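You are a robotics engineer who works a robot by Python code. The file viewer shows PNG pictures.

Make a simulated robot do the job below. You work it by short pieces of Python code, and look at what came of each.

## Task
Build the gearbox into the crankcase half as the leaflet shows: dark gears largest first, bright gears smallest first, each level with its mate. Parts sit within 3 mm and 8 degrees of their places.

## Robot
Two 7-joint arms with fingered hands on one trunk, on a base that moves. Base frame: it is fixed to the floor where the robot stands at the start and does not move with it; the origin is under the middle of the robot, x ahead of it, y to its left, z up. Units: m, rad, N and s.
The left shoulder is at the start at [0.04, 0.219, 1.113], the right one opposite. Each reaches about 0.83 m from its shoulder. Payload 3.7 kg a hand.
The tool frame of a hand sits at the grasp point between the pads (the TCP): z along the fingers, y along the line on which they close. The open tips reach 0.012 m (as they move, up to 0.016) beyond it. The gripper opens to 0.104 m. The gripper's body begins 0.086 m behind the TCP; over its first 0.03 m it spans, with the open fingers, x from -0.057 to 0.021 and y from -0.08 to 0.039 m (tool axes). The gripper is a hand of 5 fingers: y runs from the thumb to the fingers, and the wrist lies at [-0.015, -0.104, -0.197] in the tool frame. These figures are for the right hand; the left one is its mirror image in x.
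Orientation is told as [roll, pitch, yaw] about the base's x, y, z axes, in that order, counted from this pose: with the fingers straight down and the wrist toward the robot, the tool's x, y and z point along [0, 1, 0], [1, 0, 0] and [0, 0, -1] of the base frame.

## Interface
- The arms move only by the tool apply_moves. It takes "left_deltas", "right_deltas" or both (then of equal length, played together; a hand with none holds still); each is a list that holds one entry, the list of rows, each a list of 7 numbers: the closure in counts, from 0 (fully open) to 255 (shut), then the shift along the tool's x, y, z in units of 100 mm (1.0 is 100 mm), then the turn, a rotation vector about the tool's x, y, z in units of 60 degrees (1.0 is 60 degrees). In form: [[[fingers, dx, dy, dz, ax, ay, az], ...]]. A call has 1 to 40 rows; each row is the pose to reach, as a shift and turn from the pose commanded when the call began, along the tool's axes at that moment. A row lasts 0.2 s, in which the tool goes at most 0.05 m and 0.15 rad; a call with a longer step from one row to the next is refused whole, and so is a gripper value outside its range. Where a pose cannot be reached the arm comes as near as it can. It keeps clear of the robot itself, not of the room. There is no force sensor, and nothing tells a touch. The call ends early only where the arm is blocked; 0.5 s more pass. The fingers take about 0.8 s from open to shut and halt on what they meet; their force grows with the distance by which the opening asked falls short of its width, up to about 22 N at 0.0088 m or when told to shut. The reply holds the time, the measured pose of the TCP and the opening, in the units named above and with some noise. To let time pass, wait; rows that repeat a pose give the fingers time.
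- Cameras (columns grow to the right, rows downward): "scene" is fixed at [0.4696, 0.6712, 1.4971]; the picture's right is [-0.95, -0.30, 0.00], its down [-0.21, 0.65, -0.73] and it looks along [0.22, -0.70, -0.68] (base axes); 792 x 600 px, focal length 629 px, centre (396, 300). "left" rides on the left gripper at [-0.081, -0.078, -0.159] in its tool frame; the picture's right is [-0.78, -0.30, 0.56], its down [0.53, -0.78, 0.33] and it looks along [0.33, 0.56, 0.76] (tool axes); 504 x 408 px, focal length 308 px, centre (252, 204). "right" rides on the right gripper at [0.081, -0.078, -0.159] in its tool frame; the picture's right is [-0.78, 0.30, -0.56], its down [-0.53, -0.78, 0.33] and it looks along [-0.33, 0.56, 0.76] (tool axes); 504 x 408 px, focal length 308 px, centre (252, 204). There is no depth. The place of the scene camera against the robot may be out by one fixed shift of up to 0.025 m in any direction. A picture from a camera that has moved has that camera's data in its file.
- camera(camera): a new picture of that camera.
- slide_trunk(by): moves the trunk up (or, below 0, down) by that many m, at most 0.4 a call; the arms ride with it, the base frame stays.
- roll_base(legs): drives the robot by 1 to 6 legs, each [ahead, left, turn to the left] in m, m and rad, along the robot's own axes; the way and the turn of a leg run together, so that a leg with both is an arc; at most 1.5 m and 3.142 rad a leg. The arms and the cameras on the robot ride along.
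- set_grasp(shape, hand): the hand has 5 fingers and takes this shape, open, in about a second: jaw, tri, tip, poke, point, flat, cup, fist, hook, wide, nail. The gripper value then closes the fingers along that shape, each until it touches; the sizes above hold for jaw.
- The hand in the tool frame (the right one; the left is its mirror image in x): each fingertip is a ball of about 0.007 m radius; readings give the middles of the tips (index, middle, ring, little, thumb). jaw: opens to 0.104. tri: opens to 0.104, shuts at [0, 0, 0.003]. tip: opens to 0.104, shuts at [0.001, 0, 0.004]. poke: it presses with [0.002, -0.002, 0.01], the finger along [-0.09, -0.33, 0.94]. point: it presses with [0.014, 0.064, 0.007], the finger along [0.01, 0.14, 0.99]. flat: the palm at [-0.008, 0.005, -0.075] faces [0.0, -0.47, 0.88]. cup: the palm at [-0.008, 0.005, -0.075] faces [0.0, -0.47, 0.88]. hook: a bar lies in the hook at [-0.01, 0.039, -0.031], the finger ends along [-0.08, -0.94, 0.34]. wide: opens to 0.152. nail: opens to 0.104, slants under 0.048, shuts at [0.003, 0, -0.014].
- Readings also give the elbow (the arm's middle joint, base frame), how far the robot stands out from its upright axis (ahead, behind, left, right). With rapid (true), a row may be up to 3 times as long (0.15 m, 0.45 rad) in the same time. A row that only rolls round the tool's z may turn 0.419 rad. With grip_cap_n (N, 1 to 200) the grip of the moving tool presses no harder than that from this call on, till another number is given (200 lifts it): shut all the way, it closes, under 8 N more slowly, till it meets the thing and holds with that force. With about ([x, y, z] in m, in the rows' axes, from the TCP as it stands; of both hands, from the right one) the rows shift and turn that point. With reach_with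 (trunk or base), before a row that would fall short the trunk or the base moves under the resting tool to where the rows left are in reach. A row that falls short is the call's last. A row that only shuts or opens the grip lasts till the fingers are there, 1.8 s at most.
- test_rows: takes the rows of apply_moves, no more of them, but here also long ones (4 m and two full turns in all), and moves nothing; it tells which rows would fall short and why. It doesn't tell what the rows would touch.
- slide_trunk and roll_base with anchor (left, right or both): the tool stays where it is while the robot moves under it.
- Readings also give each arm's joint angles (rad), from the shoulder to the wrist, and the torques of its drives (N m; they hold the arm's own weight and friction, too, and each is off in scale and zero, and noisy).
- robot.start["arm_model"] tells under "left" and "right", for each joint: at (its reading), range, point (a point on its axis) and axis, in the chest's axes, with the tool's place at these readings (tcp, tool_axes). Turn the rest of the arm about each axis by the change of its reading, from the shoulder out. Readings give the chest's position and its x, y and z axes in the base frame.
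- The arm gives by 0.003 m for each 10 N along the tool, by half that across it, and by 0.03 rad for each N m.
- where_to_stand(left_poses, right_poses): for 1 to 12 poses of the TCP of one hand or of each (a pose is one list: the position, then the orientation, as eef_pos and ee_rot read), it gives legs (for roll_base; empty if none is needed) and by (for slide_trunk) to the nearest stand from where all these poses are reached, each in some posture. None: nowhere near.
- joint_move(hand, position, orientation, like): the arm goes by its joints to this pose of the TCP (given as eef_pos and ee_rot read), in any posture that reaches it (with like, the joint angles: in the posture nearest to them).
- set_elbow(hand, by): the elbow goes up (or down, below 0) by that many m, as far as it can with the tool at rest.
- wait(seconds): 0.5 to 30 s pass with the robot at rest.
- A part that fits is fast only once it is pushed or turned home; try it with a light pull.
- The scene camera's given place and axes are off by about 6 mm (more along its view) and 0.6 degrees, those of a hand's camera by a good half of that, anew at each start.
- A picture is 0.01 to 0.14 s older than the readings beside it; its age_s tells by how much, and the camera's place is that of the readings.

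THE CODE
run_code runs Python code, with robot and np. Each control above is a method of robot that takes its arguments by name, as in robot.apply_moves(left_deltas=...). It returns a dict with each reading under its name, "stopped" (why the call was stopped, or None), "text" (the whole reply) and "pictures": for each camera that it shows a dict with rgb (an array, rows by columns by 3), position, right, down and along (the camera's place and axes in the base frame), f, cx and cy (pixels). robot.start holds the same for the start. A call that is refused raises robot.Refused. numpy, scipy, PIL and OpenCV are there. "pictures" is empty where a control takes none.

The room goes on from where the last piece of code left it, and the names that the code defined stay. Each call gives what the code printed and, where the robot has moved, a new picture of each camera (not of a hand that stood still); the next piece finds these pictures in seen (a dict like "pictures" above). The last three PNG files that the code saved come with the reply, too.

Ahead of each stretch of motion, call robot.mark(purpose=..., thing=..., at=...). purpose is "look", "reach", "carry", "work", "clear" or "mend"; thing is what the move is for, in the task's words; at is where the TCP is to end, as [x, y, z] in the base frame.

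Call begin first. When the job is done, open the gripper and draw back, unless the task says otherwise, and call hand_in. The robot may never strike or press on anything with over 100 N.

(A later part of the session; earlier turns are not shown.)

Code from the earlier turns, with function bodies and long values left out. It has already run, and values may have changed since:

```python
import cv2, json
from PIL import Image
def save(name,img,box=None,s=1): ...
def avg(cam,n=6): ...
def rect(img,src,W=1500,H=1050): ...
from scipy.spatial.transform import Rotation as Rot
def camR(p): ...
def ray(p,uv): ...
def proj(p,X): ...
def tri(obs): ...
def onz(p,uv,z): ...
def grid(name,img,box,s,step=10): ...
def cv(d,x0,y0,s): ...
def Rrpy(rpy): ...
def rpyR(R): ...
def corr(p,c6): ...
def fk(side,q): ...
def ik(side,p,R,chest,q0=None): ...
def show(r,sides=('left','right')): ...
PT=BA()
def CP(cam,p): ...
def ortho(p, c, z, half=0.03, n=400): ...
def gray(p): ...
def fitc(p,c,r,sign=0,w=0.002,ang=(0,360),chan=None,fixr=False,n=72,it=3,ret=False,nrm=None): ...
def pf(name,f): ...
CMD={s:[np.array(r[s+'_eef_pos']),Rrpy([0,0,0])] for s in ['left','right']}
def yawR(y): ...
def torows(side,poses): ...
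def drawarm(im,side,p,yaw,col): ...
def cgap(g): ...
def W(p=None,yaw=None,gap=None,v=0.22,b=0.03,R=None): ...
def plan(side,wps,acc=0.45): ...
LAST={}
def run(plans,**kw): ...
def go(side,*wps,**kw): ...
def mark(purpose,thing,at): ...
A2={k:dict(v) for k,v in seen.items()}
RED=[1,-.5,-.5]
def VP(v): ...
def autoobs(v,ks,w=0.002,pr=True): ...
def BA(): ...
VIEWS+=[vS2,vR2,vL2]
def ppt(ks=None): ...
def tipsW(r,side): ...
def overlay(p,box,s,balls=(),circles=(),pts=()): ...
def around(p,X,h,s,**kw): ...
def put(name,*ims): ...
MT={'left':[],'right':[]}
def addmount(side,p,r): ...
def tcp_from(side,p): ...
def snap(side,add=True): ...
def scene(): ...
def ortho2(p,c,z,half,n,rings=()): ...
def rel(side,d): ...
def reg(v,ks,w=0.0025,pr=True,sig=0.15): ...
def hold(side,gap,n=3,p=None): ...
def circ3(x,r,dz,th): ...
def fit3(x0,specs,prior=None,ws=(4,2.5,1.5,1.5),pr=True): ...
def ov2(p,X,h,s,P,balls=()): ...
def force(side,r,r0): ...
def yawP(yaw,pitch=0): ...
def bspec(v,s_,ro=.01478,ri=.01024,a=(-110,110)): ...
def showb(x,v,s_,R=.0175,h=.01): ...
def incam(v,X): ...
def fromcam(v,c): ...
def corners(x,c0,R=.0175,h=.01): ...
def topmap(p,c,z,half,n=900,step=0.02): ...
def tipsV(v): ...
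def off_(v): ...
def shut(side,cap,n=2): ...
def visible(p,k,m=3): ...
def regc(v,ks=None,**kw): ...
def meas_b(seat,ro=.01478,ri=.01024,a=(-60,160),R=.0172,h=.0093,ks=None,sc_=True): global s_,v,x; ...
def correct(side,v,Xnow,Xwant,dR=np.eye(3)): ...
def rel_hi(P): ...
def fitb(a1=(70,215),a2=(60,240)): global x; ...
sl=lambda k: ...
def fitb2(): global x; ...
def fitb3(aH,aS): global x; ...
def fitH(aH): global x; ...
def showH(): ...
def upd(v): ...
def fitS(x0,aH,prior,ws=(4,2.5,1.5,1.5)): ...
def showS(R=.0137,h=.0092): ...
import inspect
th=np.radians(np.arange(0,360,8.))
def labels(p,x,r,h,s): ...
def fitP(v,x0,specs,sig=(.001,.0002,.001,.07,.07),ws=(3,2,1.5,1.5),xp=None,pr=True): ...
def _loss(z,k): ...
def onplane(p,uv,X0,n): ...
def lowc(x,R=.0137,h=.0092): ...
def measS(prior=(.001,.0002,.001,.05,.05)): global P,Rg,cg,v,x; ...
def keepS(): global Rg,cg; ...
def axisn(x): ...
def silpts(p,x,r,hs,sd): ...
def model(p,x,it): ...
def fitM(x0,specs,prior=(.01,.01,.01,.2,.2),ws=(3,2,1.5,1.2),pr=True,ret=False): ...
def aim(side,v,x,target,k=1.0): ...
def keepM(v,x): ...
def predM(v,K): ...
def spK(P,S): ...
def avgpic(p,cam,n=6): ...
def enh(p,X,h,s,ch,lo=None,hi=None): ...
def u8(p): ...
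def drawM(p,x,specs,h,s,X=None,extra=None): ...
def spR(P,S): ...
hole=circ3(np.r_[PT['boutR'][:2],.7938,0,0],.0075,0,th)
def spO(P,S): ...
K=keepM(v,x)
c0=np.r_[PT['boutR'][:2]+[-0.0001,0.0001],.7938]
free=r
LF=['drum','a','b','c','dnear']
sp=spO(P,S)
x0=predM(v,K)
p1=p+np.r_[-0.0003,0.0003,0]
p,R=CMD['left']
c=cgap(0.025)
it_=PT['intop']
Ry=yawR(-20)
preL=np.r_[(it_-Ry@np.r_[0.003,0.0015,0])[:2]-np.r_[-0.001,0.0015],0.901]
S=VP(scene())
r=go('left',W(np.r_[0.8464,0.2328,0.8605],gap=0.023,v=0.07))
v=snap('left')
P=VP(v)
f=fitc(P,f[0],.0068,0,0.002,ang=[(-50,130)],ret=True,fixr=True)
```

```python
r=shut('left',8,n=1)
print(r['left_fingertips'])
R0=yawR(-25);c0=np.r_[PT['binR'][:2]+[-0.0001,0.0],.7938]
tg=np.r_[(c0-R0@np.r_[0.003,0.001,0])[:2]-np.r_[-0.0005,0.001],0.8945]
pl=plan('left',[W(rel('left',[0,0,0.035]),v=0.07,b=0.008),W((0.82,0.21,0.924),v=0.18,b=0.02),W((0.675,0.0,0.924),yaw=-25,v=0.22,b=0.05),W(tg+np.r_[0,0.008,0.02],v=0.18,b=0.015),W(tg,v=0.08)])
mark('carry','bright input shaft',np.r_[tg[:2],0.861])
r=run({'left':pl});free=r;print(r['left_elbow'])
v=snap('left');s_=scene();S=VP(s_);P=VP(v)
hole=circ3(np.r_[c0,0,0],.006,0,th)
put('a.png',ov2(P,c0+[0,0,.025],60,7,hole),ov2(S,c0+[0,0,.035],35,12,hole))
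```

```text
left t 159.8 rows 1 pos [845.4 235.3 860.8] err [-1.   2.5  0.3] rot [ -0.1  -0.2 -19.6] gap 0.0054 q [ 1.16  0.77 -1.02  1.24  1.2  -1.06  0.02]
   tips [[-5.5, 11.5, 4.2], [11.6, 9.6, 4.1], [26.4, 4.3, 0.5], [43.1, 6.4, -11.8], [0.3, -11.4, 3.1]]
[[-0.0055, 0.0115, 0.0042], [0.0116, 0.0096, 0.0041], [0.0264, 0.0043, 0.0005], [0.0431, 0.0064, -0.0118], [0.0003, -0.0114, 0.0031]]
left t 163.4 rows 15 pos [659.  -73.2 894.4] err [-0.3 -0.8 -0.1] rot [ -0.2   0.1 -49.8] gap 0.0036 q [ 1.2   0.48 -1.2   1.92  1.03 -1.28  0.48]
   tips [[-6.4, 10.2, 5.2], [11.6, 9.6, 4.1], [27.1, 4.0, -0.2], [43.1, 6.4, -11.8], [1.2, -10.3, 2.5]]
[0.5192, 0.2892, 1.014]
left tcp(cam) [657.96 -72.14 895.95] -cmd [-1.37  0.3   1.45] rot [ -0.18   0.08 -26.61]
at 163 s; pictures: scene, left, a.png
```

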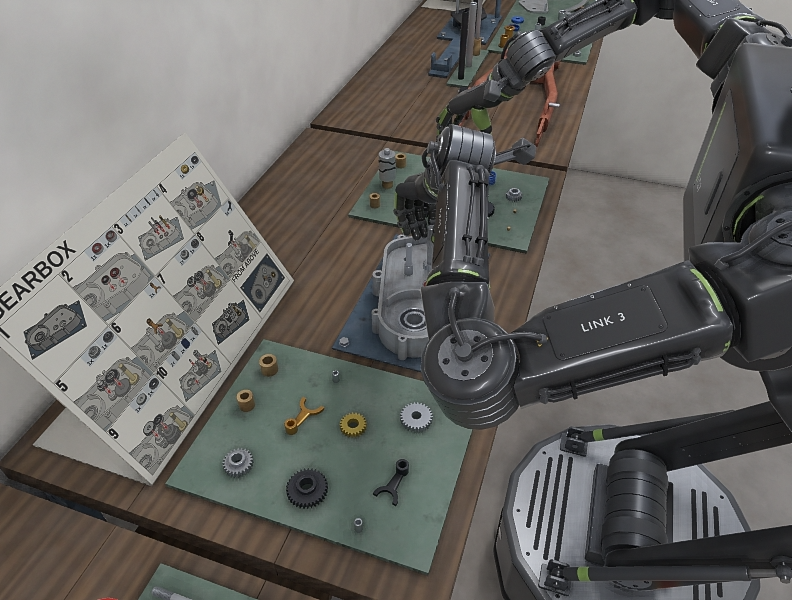

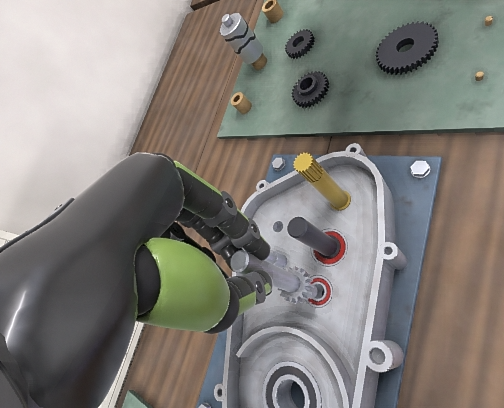

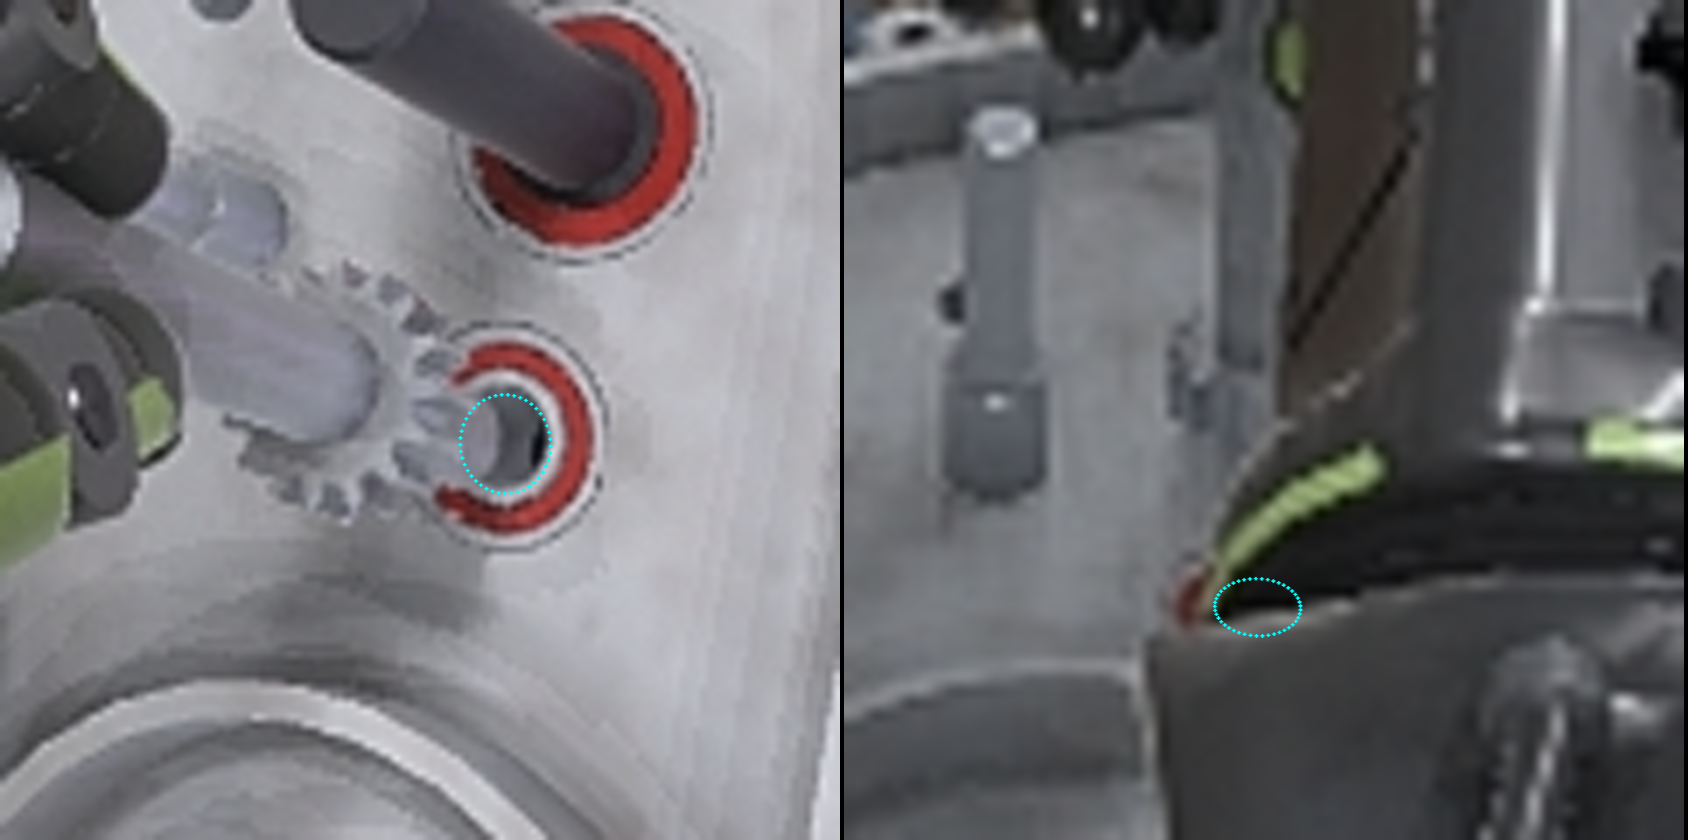

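```python
print(r['text'])
print(np.degrees(rpyR(CMD['left'][1])))
t,R_,_,_=fk('left',np.array(r['left_joint angles']));print(t+np.array(r['chest_position']) if 'chest_position' in r else t,np.degrees(rpyR(R_)))
rr=robot.camera(camera='left');print({k:rr[k] for k in rr if 'rot' in k or 'eef' in k})
print(len(MT['left']),[np.degrees(Rot.from_matrix(m[1]@MT['left'][0][1].T).magnitude()).round(2) for m in MT['left']])
```

```text
time_s: 163.4
left_eef_pos: [0.659, -0.0732, 0.8944]
left_ee_rot: [-0.003, 0.001, -0.87]
left_finger_gap: 0.0036
left_shape: jaw
left_fingertips: [[-0.0064, 0.0102, 0.0052], [0.0116, 0.0096, 0.0041], [0.0271, 0.004, -0.0002], [0.0431, 0.0064, -0.0118], [0.0012, -0.0103, 0.0025]]
left_joint angles: [1.199, 0.475, -1.199, 1.923, 1.026, -1.278, 0.482]
left_joint torques: [14.82, 0.43, 6.61, 3.03, -0.56, 1.12, 0.28]
left_elbow: [0.5192, 0.2892, 1.014]
right_eef_pos: [0.6858, -0.3971, 0.8664]
right_ee_rot: [-0.003, 0.0, -0.259]
right_finger_gap: 0.0754
right_shape: jaw
right_fingertips: [[0.0071, 0.0459, 0.0036], [-0.0111, 0.0448, 0.0042], [-0.0275, 0.0449, 0.0005], [-0.0417, 0.0449, -0.0128], [0.0005, -0.0462, 0.004]]
right_joint angles: [1.874, 1.23, -2.1, 2.053, 0.899, -1.061, 1.311]
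right_joint torques: [9.83, -2.19, 6.03, -0.39, -0.64, 0.35, 0.03]
right_elbow: [0.368, -0.5726, 1.1413]
left joints allow a turn about the tool's z of: [3.142, -2.618]
trunk travel left (down, up): [-0.35, 0.121]
robot x, y, heading: [0.2071, -0.0591, -0.003]
stands out: [0.547, 0.373, 0.416, 0.587]
chest position: [0.2083, -0.0589, 1.1152]
chest axes: [[1.0, 0.0, -0.0019], [0.0, 1.0, 0.0013], [0.0019, -0.0013, 1.0]]
[  0.   0. -25.]
[ 0.44828507 -0.01284533 -0.21600107] [ -0.2880406   -0.12398586 -24.82343647]
{}
14 [np.float64(0.0), np.float64(0.11), np.float64(0.19), np.float64(0.11), np.float64(0.09), np.float64(0.09), np.float64(0.08), np.float64(0.1), np.float64(0.24), np.float64(0.11), np.float64(0.27), np.float64(0.25), np.float64(0.24), np.float64(24.92)]
at 163 s; pictures: none, as the robot has not moved
```

```python
MT['left'].pop()
def snap(side,add=False):
    p=robot.camera(camera=side)['pictures'][side]
    t,R=tcp_from(side,p)
    print(side,'tcp(cam)',(t*1000).round(2),'-cmd',((t-CMD[side][0])*1000).round(2),'rot',np.degrees(rpyR(R)).round(2))
    v=dict(cam=side,p=p,obs={},t=t,R=R,r=LAST['r'],dp=np.zeros(6));upd(v);return v
v=snap('left');v['p']=avgpic(v['p'],'left',4);regc(v,['drum','a','b','c','dnear']);P=VP(v)
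f=fitc(P,PT['binR'],.01125,-1,0.002,chan=RED,ang=[(-230,-10)]);pf('binR',f);print((f[0]-PT['binR'])*1000)
def spI(P): return [(P,('a',.0055,.0007,-80,80),-1,None),(P,('a',.0066,.102,-70,70),-1,None),(P,('s',.0066,.045,.07,1),1,None),(P,('s',.0066,.045,.06,-1),1,None)]
sp=spI(P)
x=fitM(np.r_[c0[:2]+[0.0,0.0],v['t2'][2]-.0903,0,0.0],sp,prior=(.005,.005,.0002,.2,.2),ws=(4,3,2,1.5));print('off',((x[:3]-c0)*1000).round(2))
put('a.png',drawM(P,x,sp,55,8,X=x[:3]+[0,0,.045],extra=hole),drawM(P,x,sp,22,20,X=x[:3],extra=hole))
```

```text
left tcp(cam) [658.6  -72.12 896.07] -cmd [-0.72  0.32  1.57] rot [ -0.18   0.08 -24.87]
reg ['drum', 'a', 'b', 'c', 'dnear'] res px [-0.07  0.09 -0.13 -0.    0.33  0.08 -0.09 -0.04  0.06 -0.07] 
  tcp [658.13 -71.66 895.47] -cmd [-1.19  0.78  0.97] [ -0.09   0.15 -24.84]
binR [660.73 -69.4  793.14] d=22.20 e=0.06
[-0.36544946 -0.25563947  0.        ]
c [661.07 -67.58 805.19] tilt deg [2.  0.6] res ['0.02/19', '0.22/15', '-0.83/15', '-0.63/10']
off [ 0.07  1.56 11.39]
at 163 s; pictures: a.png
```

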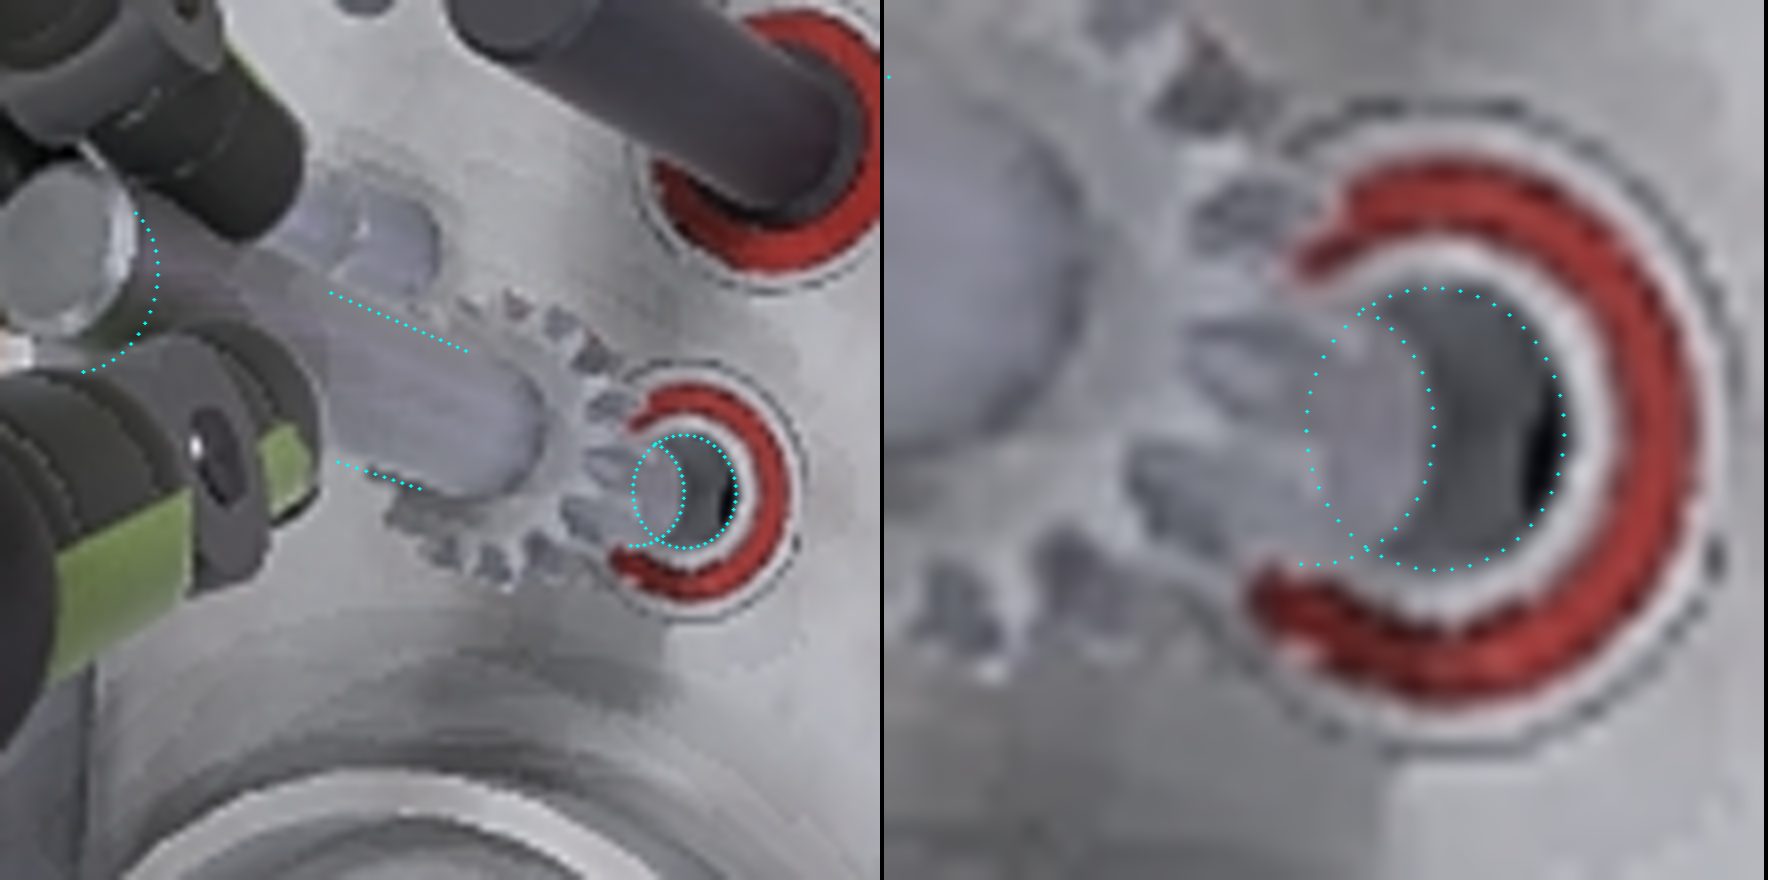

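```python
def spI(P): return [(P,('a',.0055,.0008,-80,80),-1,None),(P,('a',.0066,.102,-70,90),-1,None),(P,('s',.0066,.045,.07,1),1,None),(P,('a',.0066,.0335,-80,80),1,None)]
sp=spI(P)
x=fitM(np.r_[x[:3],0.045,0.04],sp[:3],prior=(.005,.005,.0002,.2,.2),ws=(3,2,1.5));print('off',((x[:3]-c0)*1000).round(2))
put('a.png',drawM(P,x,sp,55,8,X=x[:3]+[0,0,.045],extra=hole))
```

```text
c [660.95 -67.06 805.19] tilt deg [3.5 2.3] res ['-0.12/20', '-0.04/21', '0.19/14']
off [-0.05  2.08 11.39]
at 163 s; pictures: a.png
```

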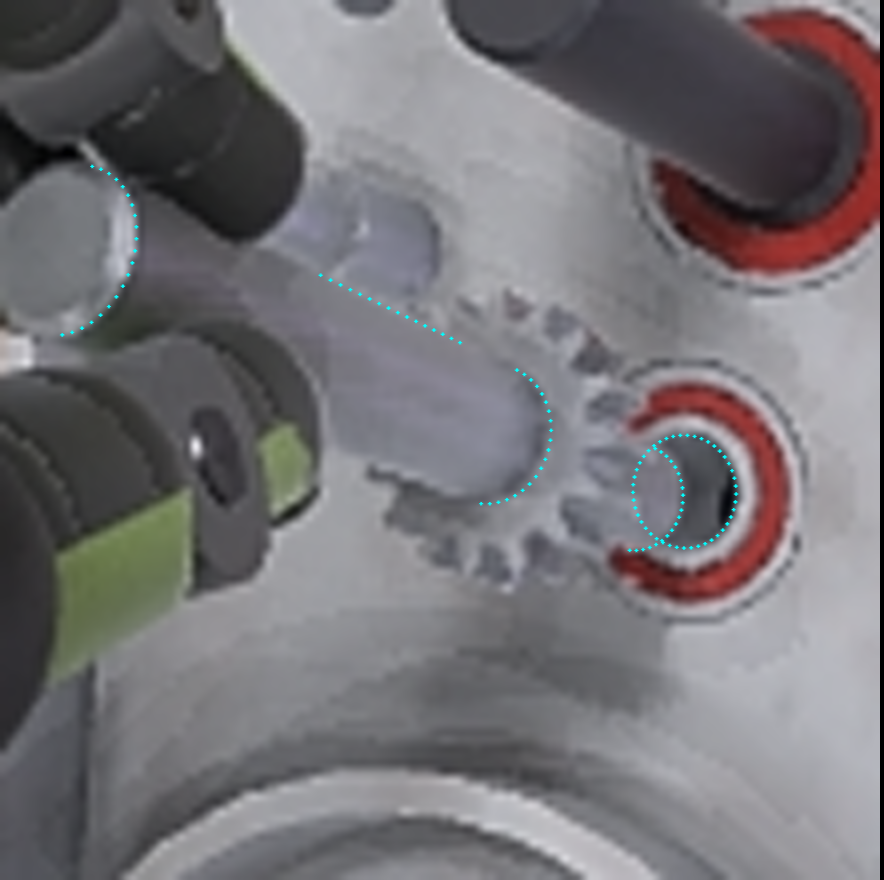

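```python
x[1]-=0.0002;K=keepM(v,x);c0=np.r_[0.66082,-0.0693,.7938];hole=circ3(np.r_[c0,0,0],.006,0,th)
p,R=aim('left',v,x,c0+np.r_[0,0,0.0025])
r=go('left',W(p,R=R,v=0.04));free=r
v=snap('left');v['p']=avgpic(v['p'],'left',4);regc(v,LF);P=VP(v)
sp=spI(P);x0=predM(v,K);print('pred',((x0[:3]-c0)*1000).round(2),np.degrees(x0[3:]))
put('a.png',drawM(P,x0,sp,55,8,X=x0[:3]+[0,0,.045],extra=hole),around(u8(P),x0[:3],22,20))
```

```text
left t 164.7 rows 4 pos [655.5 -67.6 886.6] err [-0.1  1.4  1.1] rot [ -0.6  -4.  -49.9] gap 0.0025 q [ 1.14  0.53 -1.19  1.98  0.97 -1.2   0.49]
   tips [[-6.4, 10.2, 5.2], [11.6, 9.6, 4.1], [27.1, 4.0, -0.2], [43.1, 6.4, -11.8], [-0.6, -9.3, 3.0]]
left tcp(cam) [654.6  -67.03 887.58] -cmd [-1.03  1.99  2.05] rot [ -2.4   -3.24 -24.83]
reg ['drum', 'a', 'b', 'c', 'dnear'] res px [-0.1  -0.08 -0.04 -0.01  0.01  0.25  0.18  0.03 -0.03 -0.1 ] 
  tcp [654.76 -66.7  886.44] -cmd [-0.87  2.31  0.91] [ -2.25  -3.22 -24.87]
pred [0.15 1.67 2.42] [0.09535282 0.11334403]
at 165 s; pictures: scene, left, a.png
```

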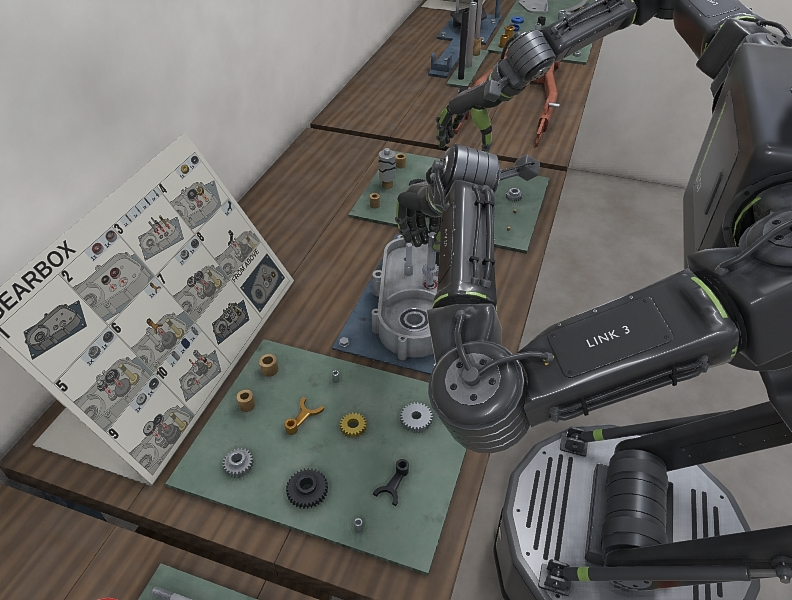

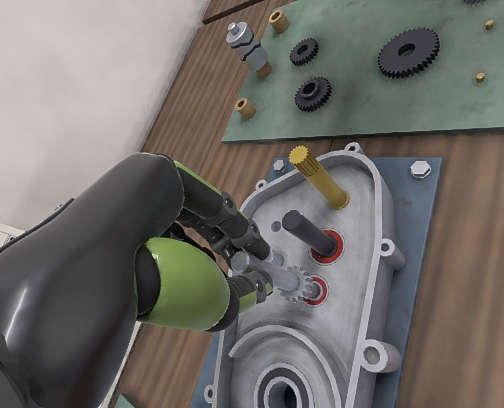

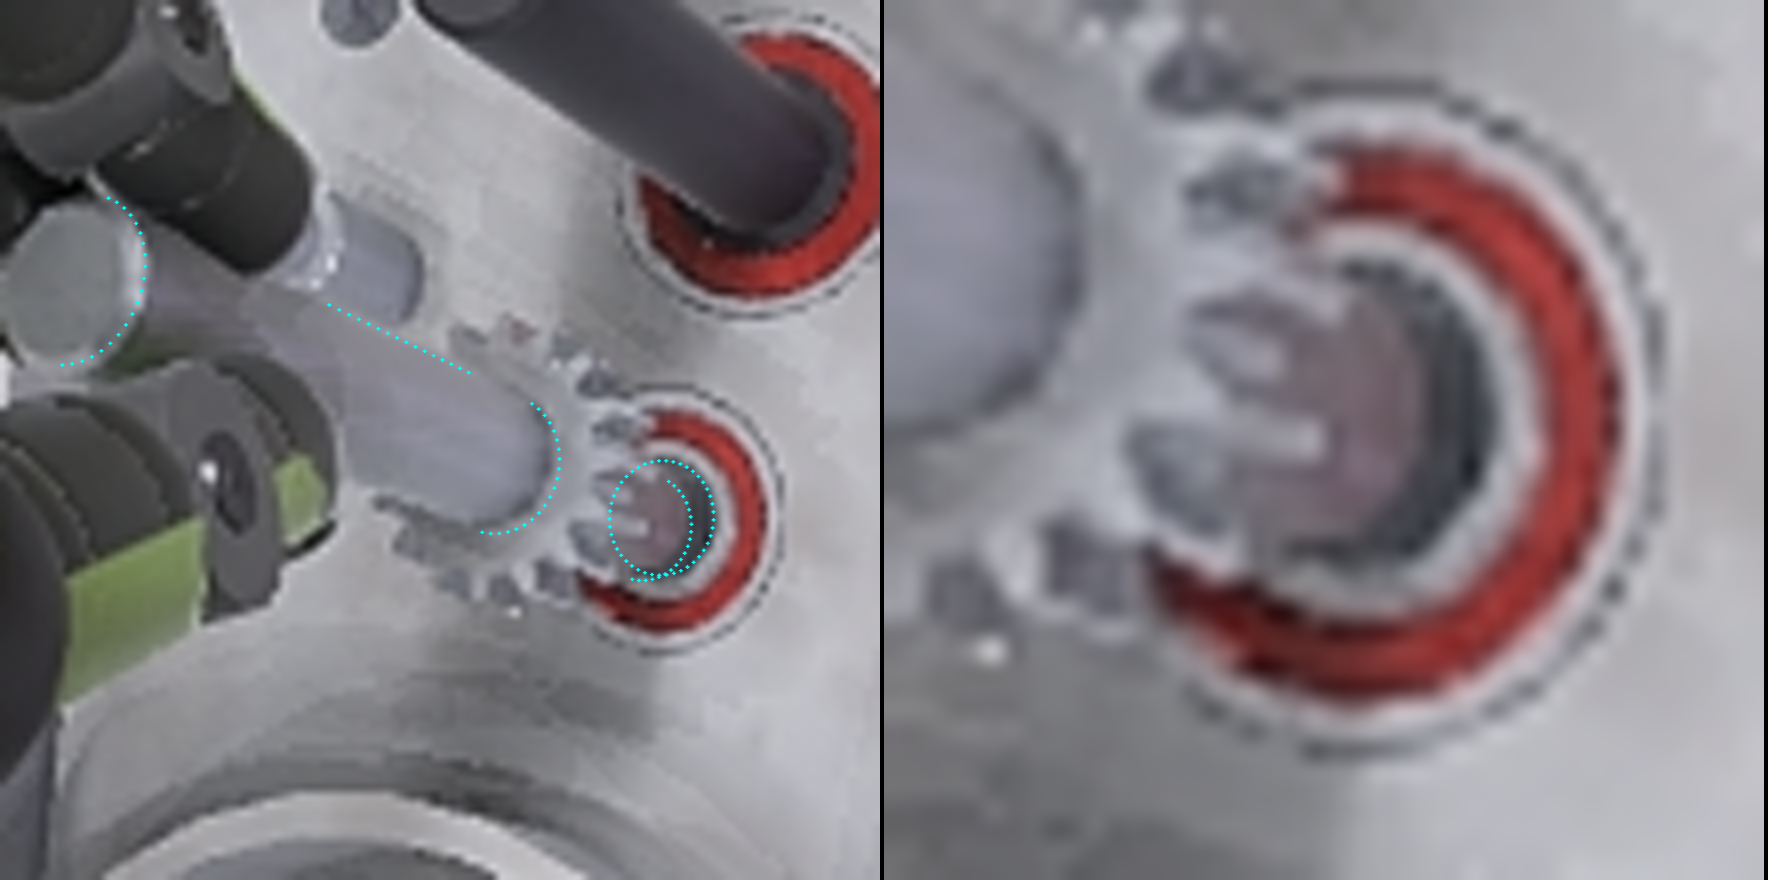

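```python
p,R=CMD['left'];p1=p+np.r_[-0.0001,-0.0016,0]
r=run({'left':[(p1-[0,0,d],R,255) for d in (.0003,.001,.002,.005,.008)]});print('F',force('left',r,free).round(1))
v=snap('left');v['p']=avgpic(v['p'],'left',2);regc(v,LF);P=VP(v)
sp=spI(P);x0=predM(v,K);print('pred',((x0[:3]-c0)*1000).round(2),np.degrees(x0[3:]))
put('a.png',drawM(P,x0,sp,55,8,X=x0[:3]+[0,0,.045],extra=hole),around(u8(P),x0[:3],22,20))
```

```text
left t 165.9 rows 5 pos [655.5 -69.  878.4] err [-0.   1.6  0.9] rot [ -0.6  -4.  -49.9] gap 0.0025 q [ 1.12  0.53 -1.2   1.98  0.95 -1.19  0.49]
   tips [[-6.4, 10.2, 5.2], [11.6, 9.6, 4.1], [27.1, 4.0, -0.2], [43.1, 6.4, -11.8], [-0.6, -9.3, 3.0]]
F [ 0.1 -0.1 -0.1]
left tcp(cam) [655.57 -68.96 878.72] -cmd [0.04 1.65 1.2 ] rot [ -2.38  -3.31 -24.88]
reg ['drum', 'a', 'b', 'c', 'dnear'] res px [-0.15 -0.06 -0.11  0.14  0.31  0.09  0.03 -0.1  -0.01 -0.  ] 
  tcp [654.5  -68.15 878.34] -cmd [-1.03  2.46  0.82] [ -2.24  -3.18 -24.88]
pred [-0.16  0.26 -5.68] [0.12262171 0.14648116]
at 166 s; pictures: scene, left, a.png
```

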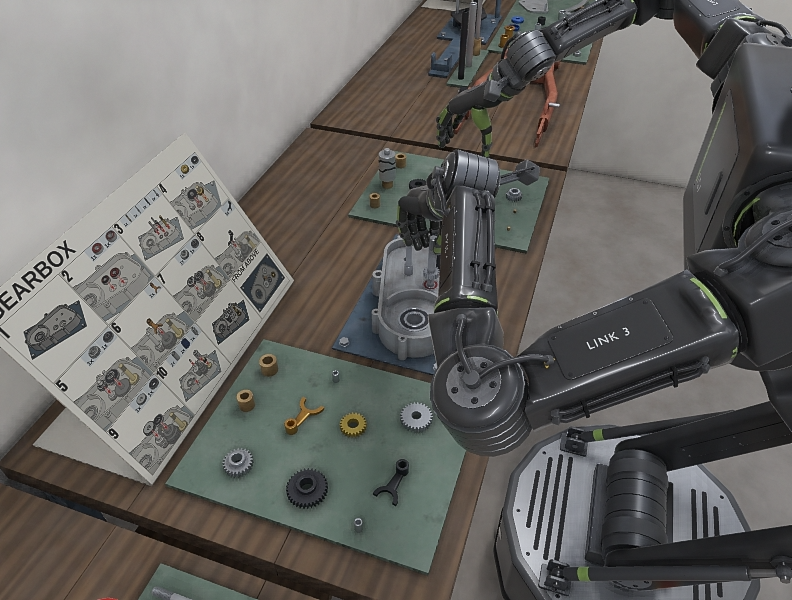

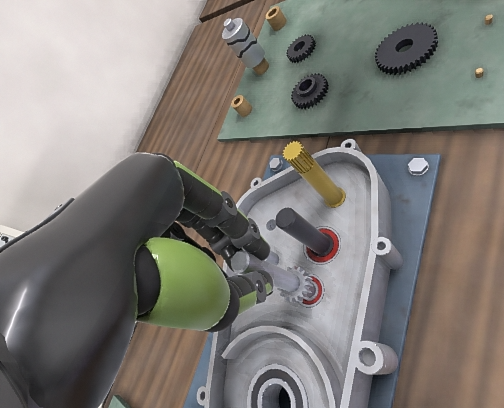

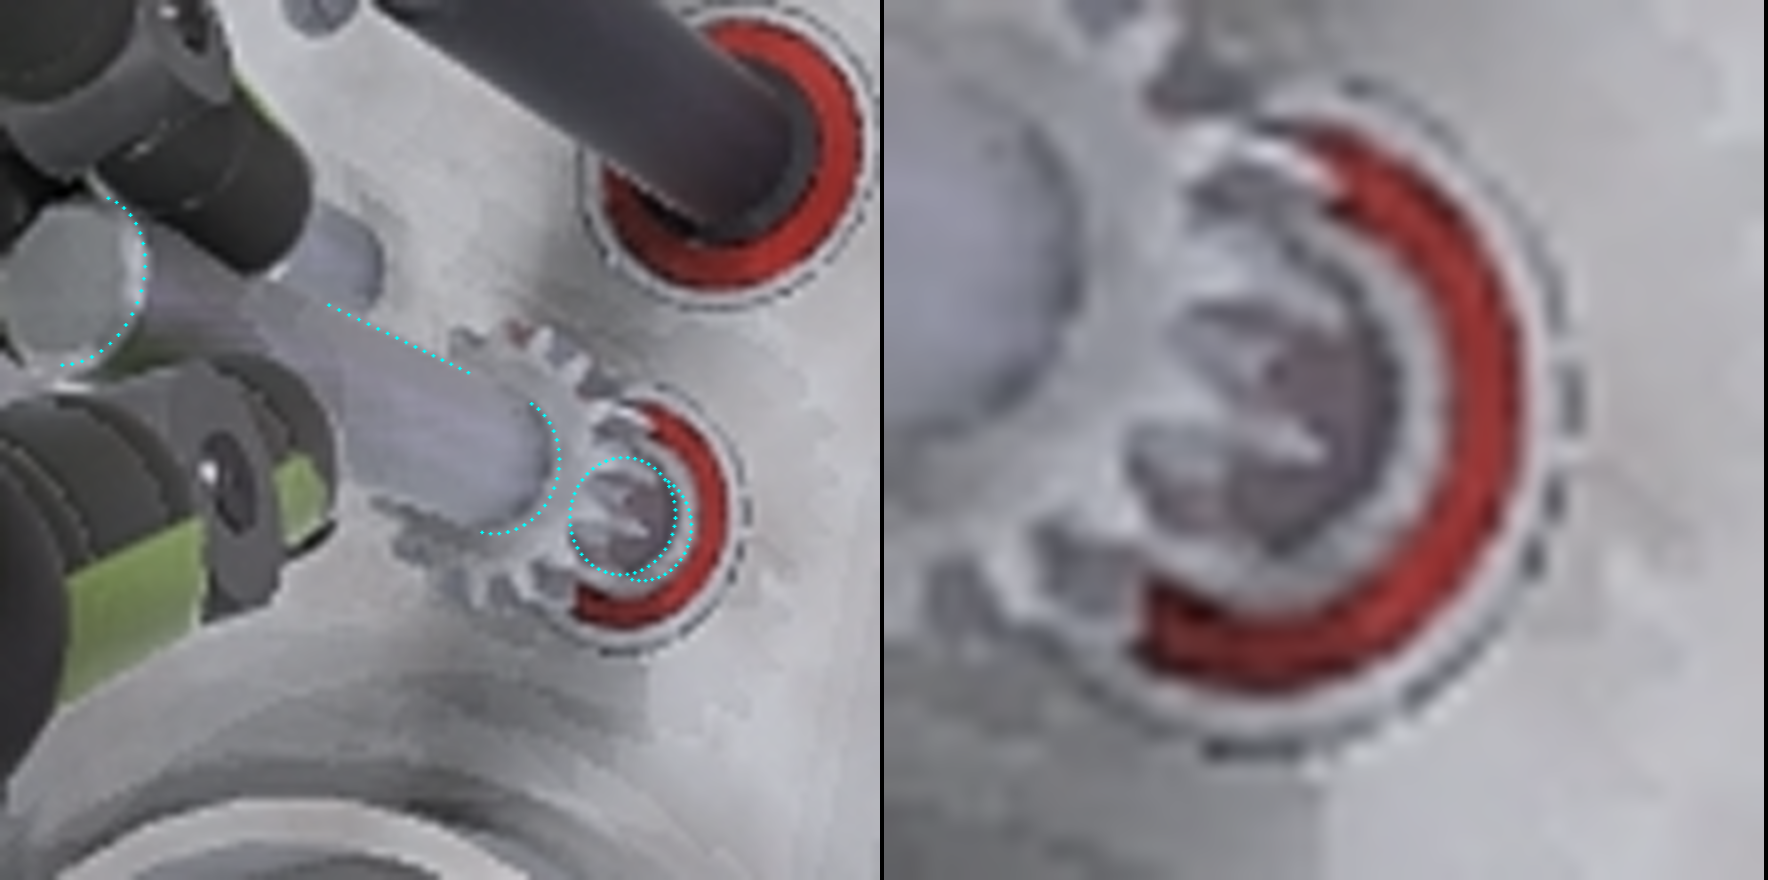

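```python
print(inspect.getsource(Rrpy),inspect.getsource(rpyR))
R0=np.array([[0,1,0],[1,0,0],[0,0,-1.]]).T
print(np.degrees(rpyR(CMD['left'][1])),np.degrees(rpyR(CMD['right'][1])))
assert abs(np.degrees(rpyR(CMD['left'][1]))[2]+50)<1 and abs(np.degrees(rpyR(CMD['right'][1]))[2]+15)<1
p,R=CMD['left'];p1=p.copy()
r=run({'left':[(p1-[0,0,d],R,255) for d in (.005,.011,.015,.017)]});print('F',force('left',r,free).round(1))
v=snap('left');regc(v,LF);print('pred',((predM(v,K)[:3]-c0)*1000).round(2));P=VP(v)
put('b.png',around(P,c0+[0,0,.02],50,8))
p,R=CMD['left'];c=cgap(0.023)
mark('clear','bright input shaft',p+np.r_[0,0,0.04])
r=run({'left':[(p,R,c),(p,R,c),(p+[0,0,.008],R,c),(p+[0,0,.028],R,c),(p+[0,0.004,.046],R,c)]})
v=snap('left');v['p']=avgpic(v['p'],'left',3);regc(v,LF);P=VP(v)
put('a.png',around(u8(P),PT['sout']+[0,0,.03],100,5))
```

```text
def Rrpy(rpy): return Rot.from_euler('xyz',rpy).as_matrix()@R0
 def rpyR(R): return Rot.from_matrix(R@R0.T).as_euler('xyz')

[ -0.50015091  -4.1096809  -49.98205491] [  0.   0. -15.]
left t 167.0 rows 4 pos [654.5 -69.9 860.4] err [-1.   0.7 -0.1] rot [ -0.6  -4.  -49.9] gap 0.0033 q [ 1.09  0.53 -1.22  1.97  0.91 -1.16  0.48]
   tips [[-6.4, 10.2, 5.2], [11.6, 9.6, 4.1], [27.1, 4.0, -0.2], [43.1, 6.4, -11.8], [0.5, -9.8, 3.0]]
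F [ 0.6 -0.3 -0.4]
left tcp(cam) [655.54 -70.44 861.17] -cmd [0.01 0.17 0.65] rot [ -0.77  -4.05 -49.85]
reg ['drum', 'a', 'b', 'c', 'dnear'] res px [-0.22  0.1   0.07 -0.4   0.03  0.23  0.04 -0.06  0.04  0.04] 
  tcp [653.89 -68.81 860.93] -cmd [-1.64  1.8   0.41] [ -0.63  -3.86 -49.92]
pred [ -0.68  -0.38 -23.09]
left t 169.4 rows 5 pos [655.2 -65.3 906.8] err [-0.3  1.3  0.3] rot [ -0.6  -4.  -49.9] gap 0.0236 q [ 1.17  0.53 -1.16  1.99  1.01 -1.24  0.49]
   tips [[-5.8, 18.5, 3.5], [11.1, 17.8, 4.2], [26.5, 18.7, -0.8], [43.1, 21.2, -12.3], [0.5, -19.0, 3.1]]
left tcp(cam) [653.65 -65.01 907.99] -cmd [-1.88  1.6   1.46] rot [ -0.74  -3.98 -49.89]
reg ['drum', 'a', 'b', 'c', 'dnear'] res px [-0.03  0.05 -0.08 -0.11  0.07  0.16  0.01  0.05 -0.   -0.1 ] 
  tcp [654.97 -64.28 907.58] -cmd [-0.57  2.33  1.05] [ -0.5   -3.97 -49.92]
at 169 s; pictures: scene, left, b.png, a.png
```

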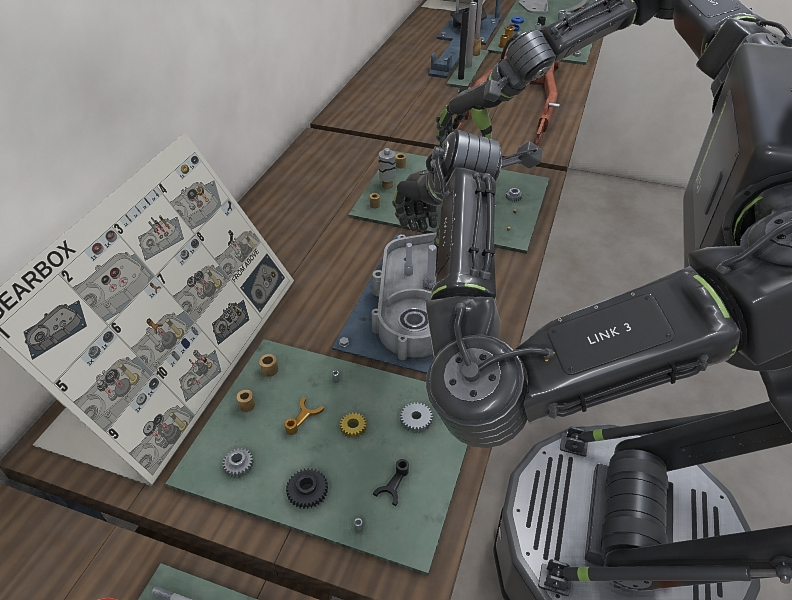

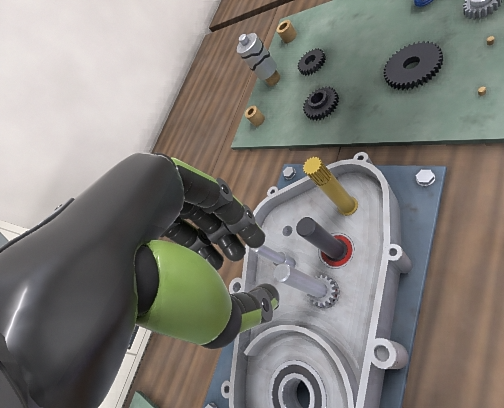

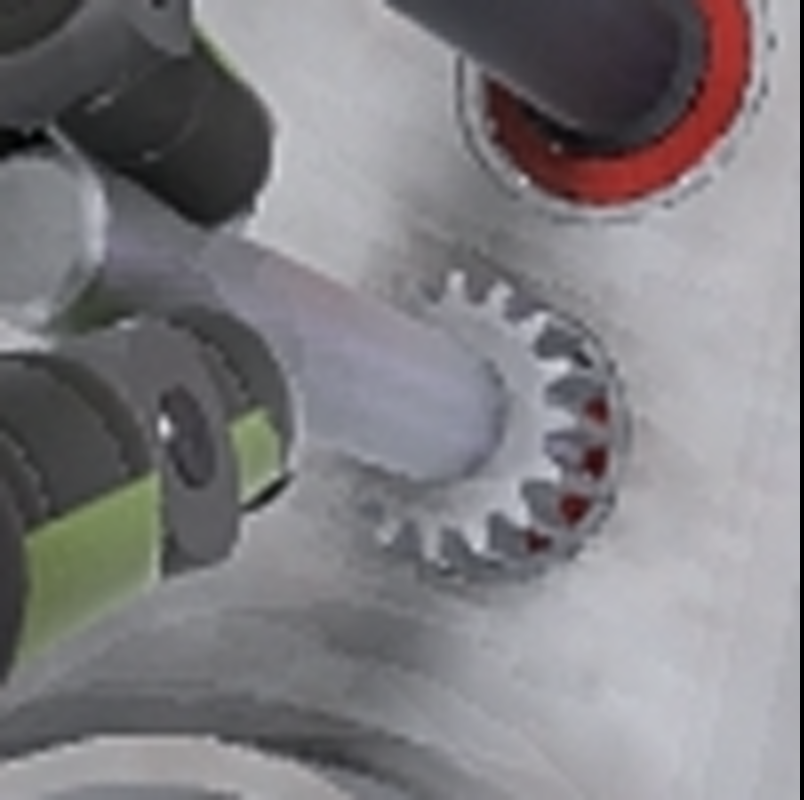

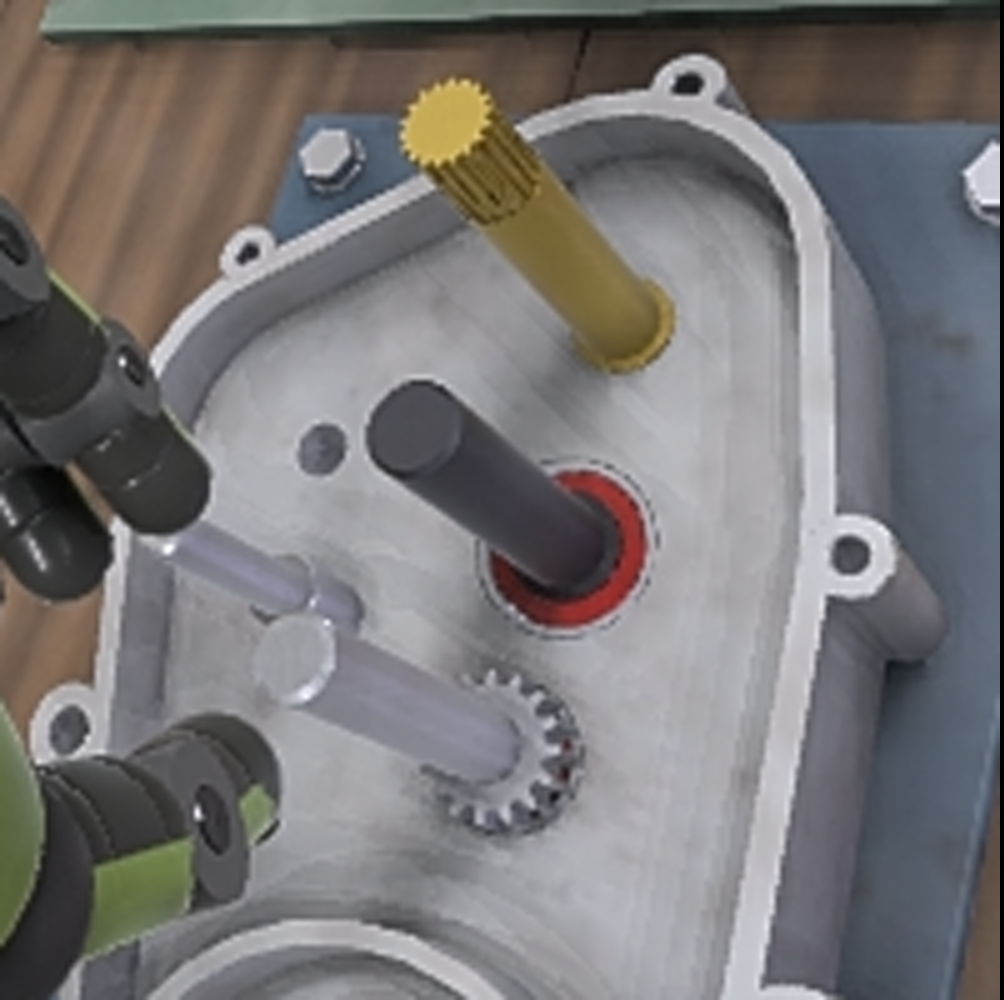

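```python
vIn=v;VIEWS.append(v)
put('a.png',topmap(VP(A2['left']) if 'cam' in A2['left'] else A2['left'],[0.70,0.25],0.777,0.15,1000))
put('b.png',topmap(P,[0.68,-0.125],0.8117,0.085,900,step=0.01))
```

```text
Traceback (most recent call last):
  File "code134", line 3, in <module>
    put('b.png',topmap(P,[0.68,-0.125],0.8117,0.085,900,step=0.01))
    ~~~^^^^^^^^^^^^^^^^^^^^^^^^^^^^^^^^^^^^^^^^^^^^^^^^^^^^^^^^^^^^
  File "code15", line 82, in put
    H=max(i.shape[0] for i in ims);Image.fromarray(np.hstack([cv2.copyMakeBorder(i,0,H-i.shape[0],0,4,cv2.BORDER_CONSTANT) for i in ims])).save(name)
                                   ~~~~~~~~~~~~~~~^^^^^^^^^^^^^^^^^^^^^^^^^^^^^^^^^^^^^^^^^^^^^^^^^^^^^^^^^^^^^^^^^^^^^^^^^^^^^^^^^^^^^^^^
TypeError: Cannot handle this data type: (1, 1, 3), <f4
at 169 s; pictures: a.png
```

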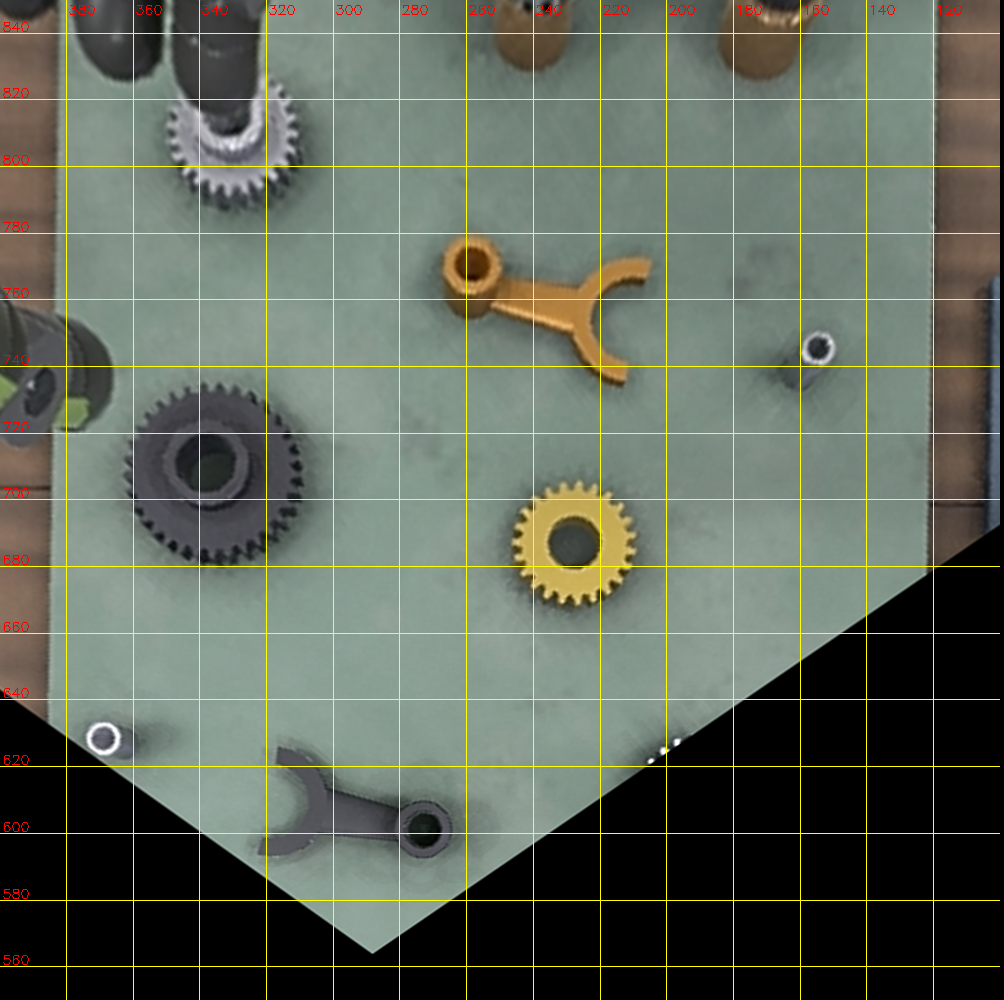

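```python
_topmap=topmap
def put(name,*ims):
    ims=[np.clip(i,0,255).astype(np.uint8) for i in ims]
    H=max(i.shape[0] for i in ims);Image.fromarray(np.hstack([cv2.copyMakeBorder(i,0,H-i.shape[0],0,4,cv2.BORDER_CONSTANT) for i in ims])).save(name)
put('b.png',topmap(u8(P),[0.68,-0.125],0.8117,0.085,900,step=0.01))
RY=yawP(-30,-1.5)
preL=np.r_[(PT['Y']-RY@np.r_[0.0025,0.001,0])[:2]-np.r_[-0.0015,0.002],0.808]
mark('reach','yellow gear',np.r_[preL[:2],0.780])
r=go('left',W((0.668,0.03,0.90),v=0.22,b=0.04),W((0.686,0.195,0.85),R=RY,gap=0.047,v=0.22,b=0.035),W(preL,v=0.12))
v=snap('left');P=VP(v);S=VP(scene())
f=fitc(P,PT['Y'],.0078,1,0.003,ret=True);pf('bore',f);print('in tool',(v['R2'].T@(f[0]-v['t2'])*1000).round(1))
put('a.png',around(P,PT['Y'],45,10,circles=[(f[0],f[1])]),ov2(S,PT['sout']+[0,0,.04],45,10,np.vstack([circ3(np.r_[c0[:2],.8745,0,0],.0065,0,th),circ3(np.r_[PT['boutR'][:2],.861,0,0],.008,0,th)])))
```

```text
left t 172.5 rows 11 pos [688.6 222.4 810.2] err [-0.1  1.   2.2] rot [  0.1  -1.4 -30.1] gap 0.0457 q [ 0.86  1.2  -1.06  1.89  1.19 -0.82  0.16]
   tips [[-5.8, 29.6, 3.3], [11.3, 30.0, 3.4], [27.0, 32.1, -0.1], [42.5, 32.2, -11.7], [-0.2, -31.0, 2.2]]
left tcp(cam) [687.09 223.21 808.54] -cmd [-1.62  1.84  0.54] rot [ -0.16  -1.45 -30.09]
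bore [688.22 223.73 780.77] d=15.86 e=0.09
in tool [ 1.1  0.  27.8]
at 173 s; pictures: scene, left, b.png, a.png
```

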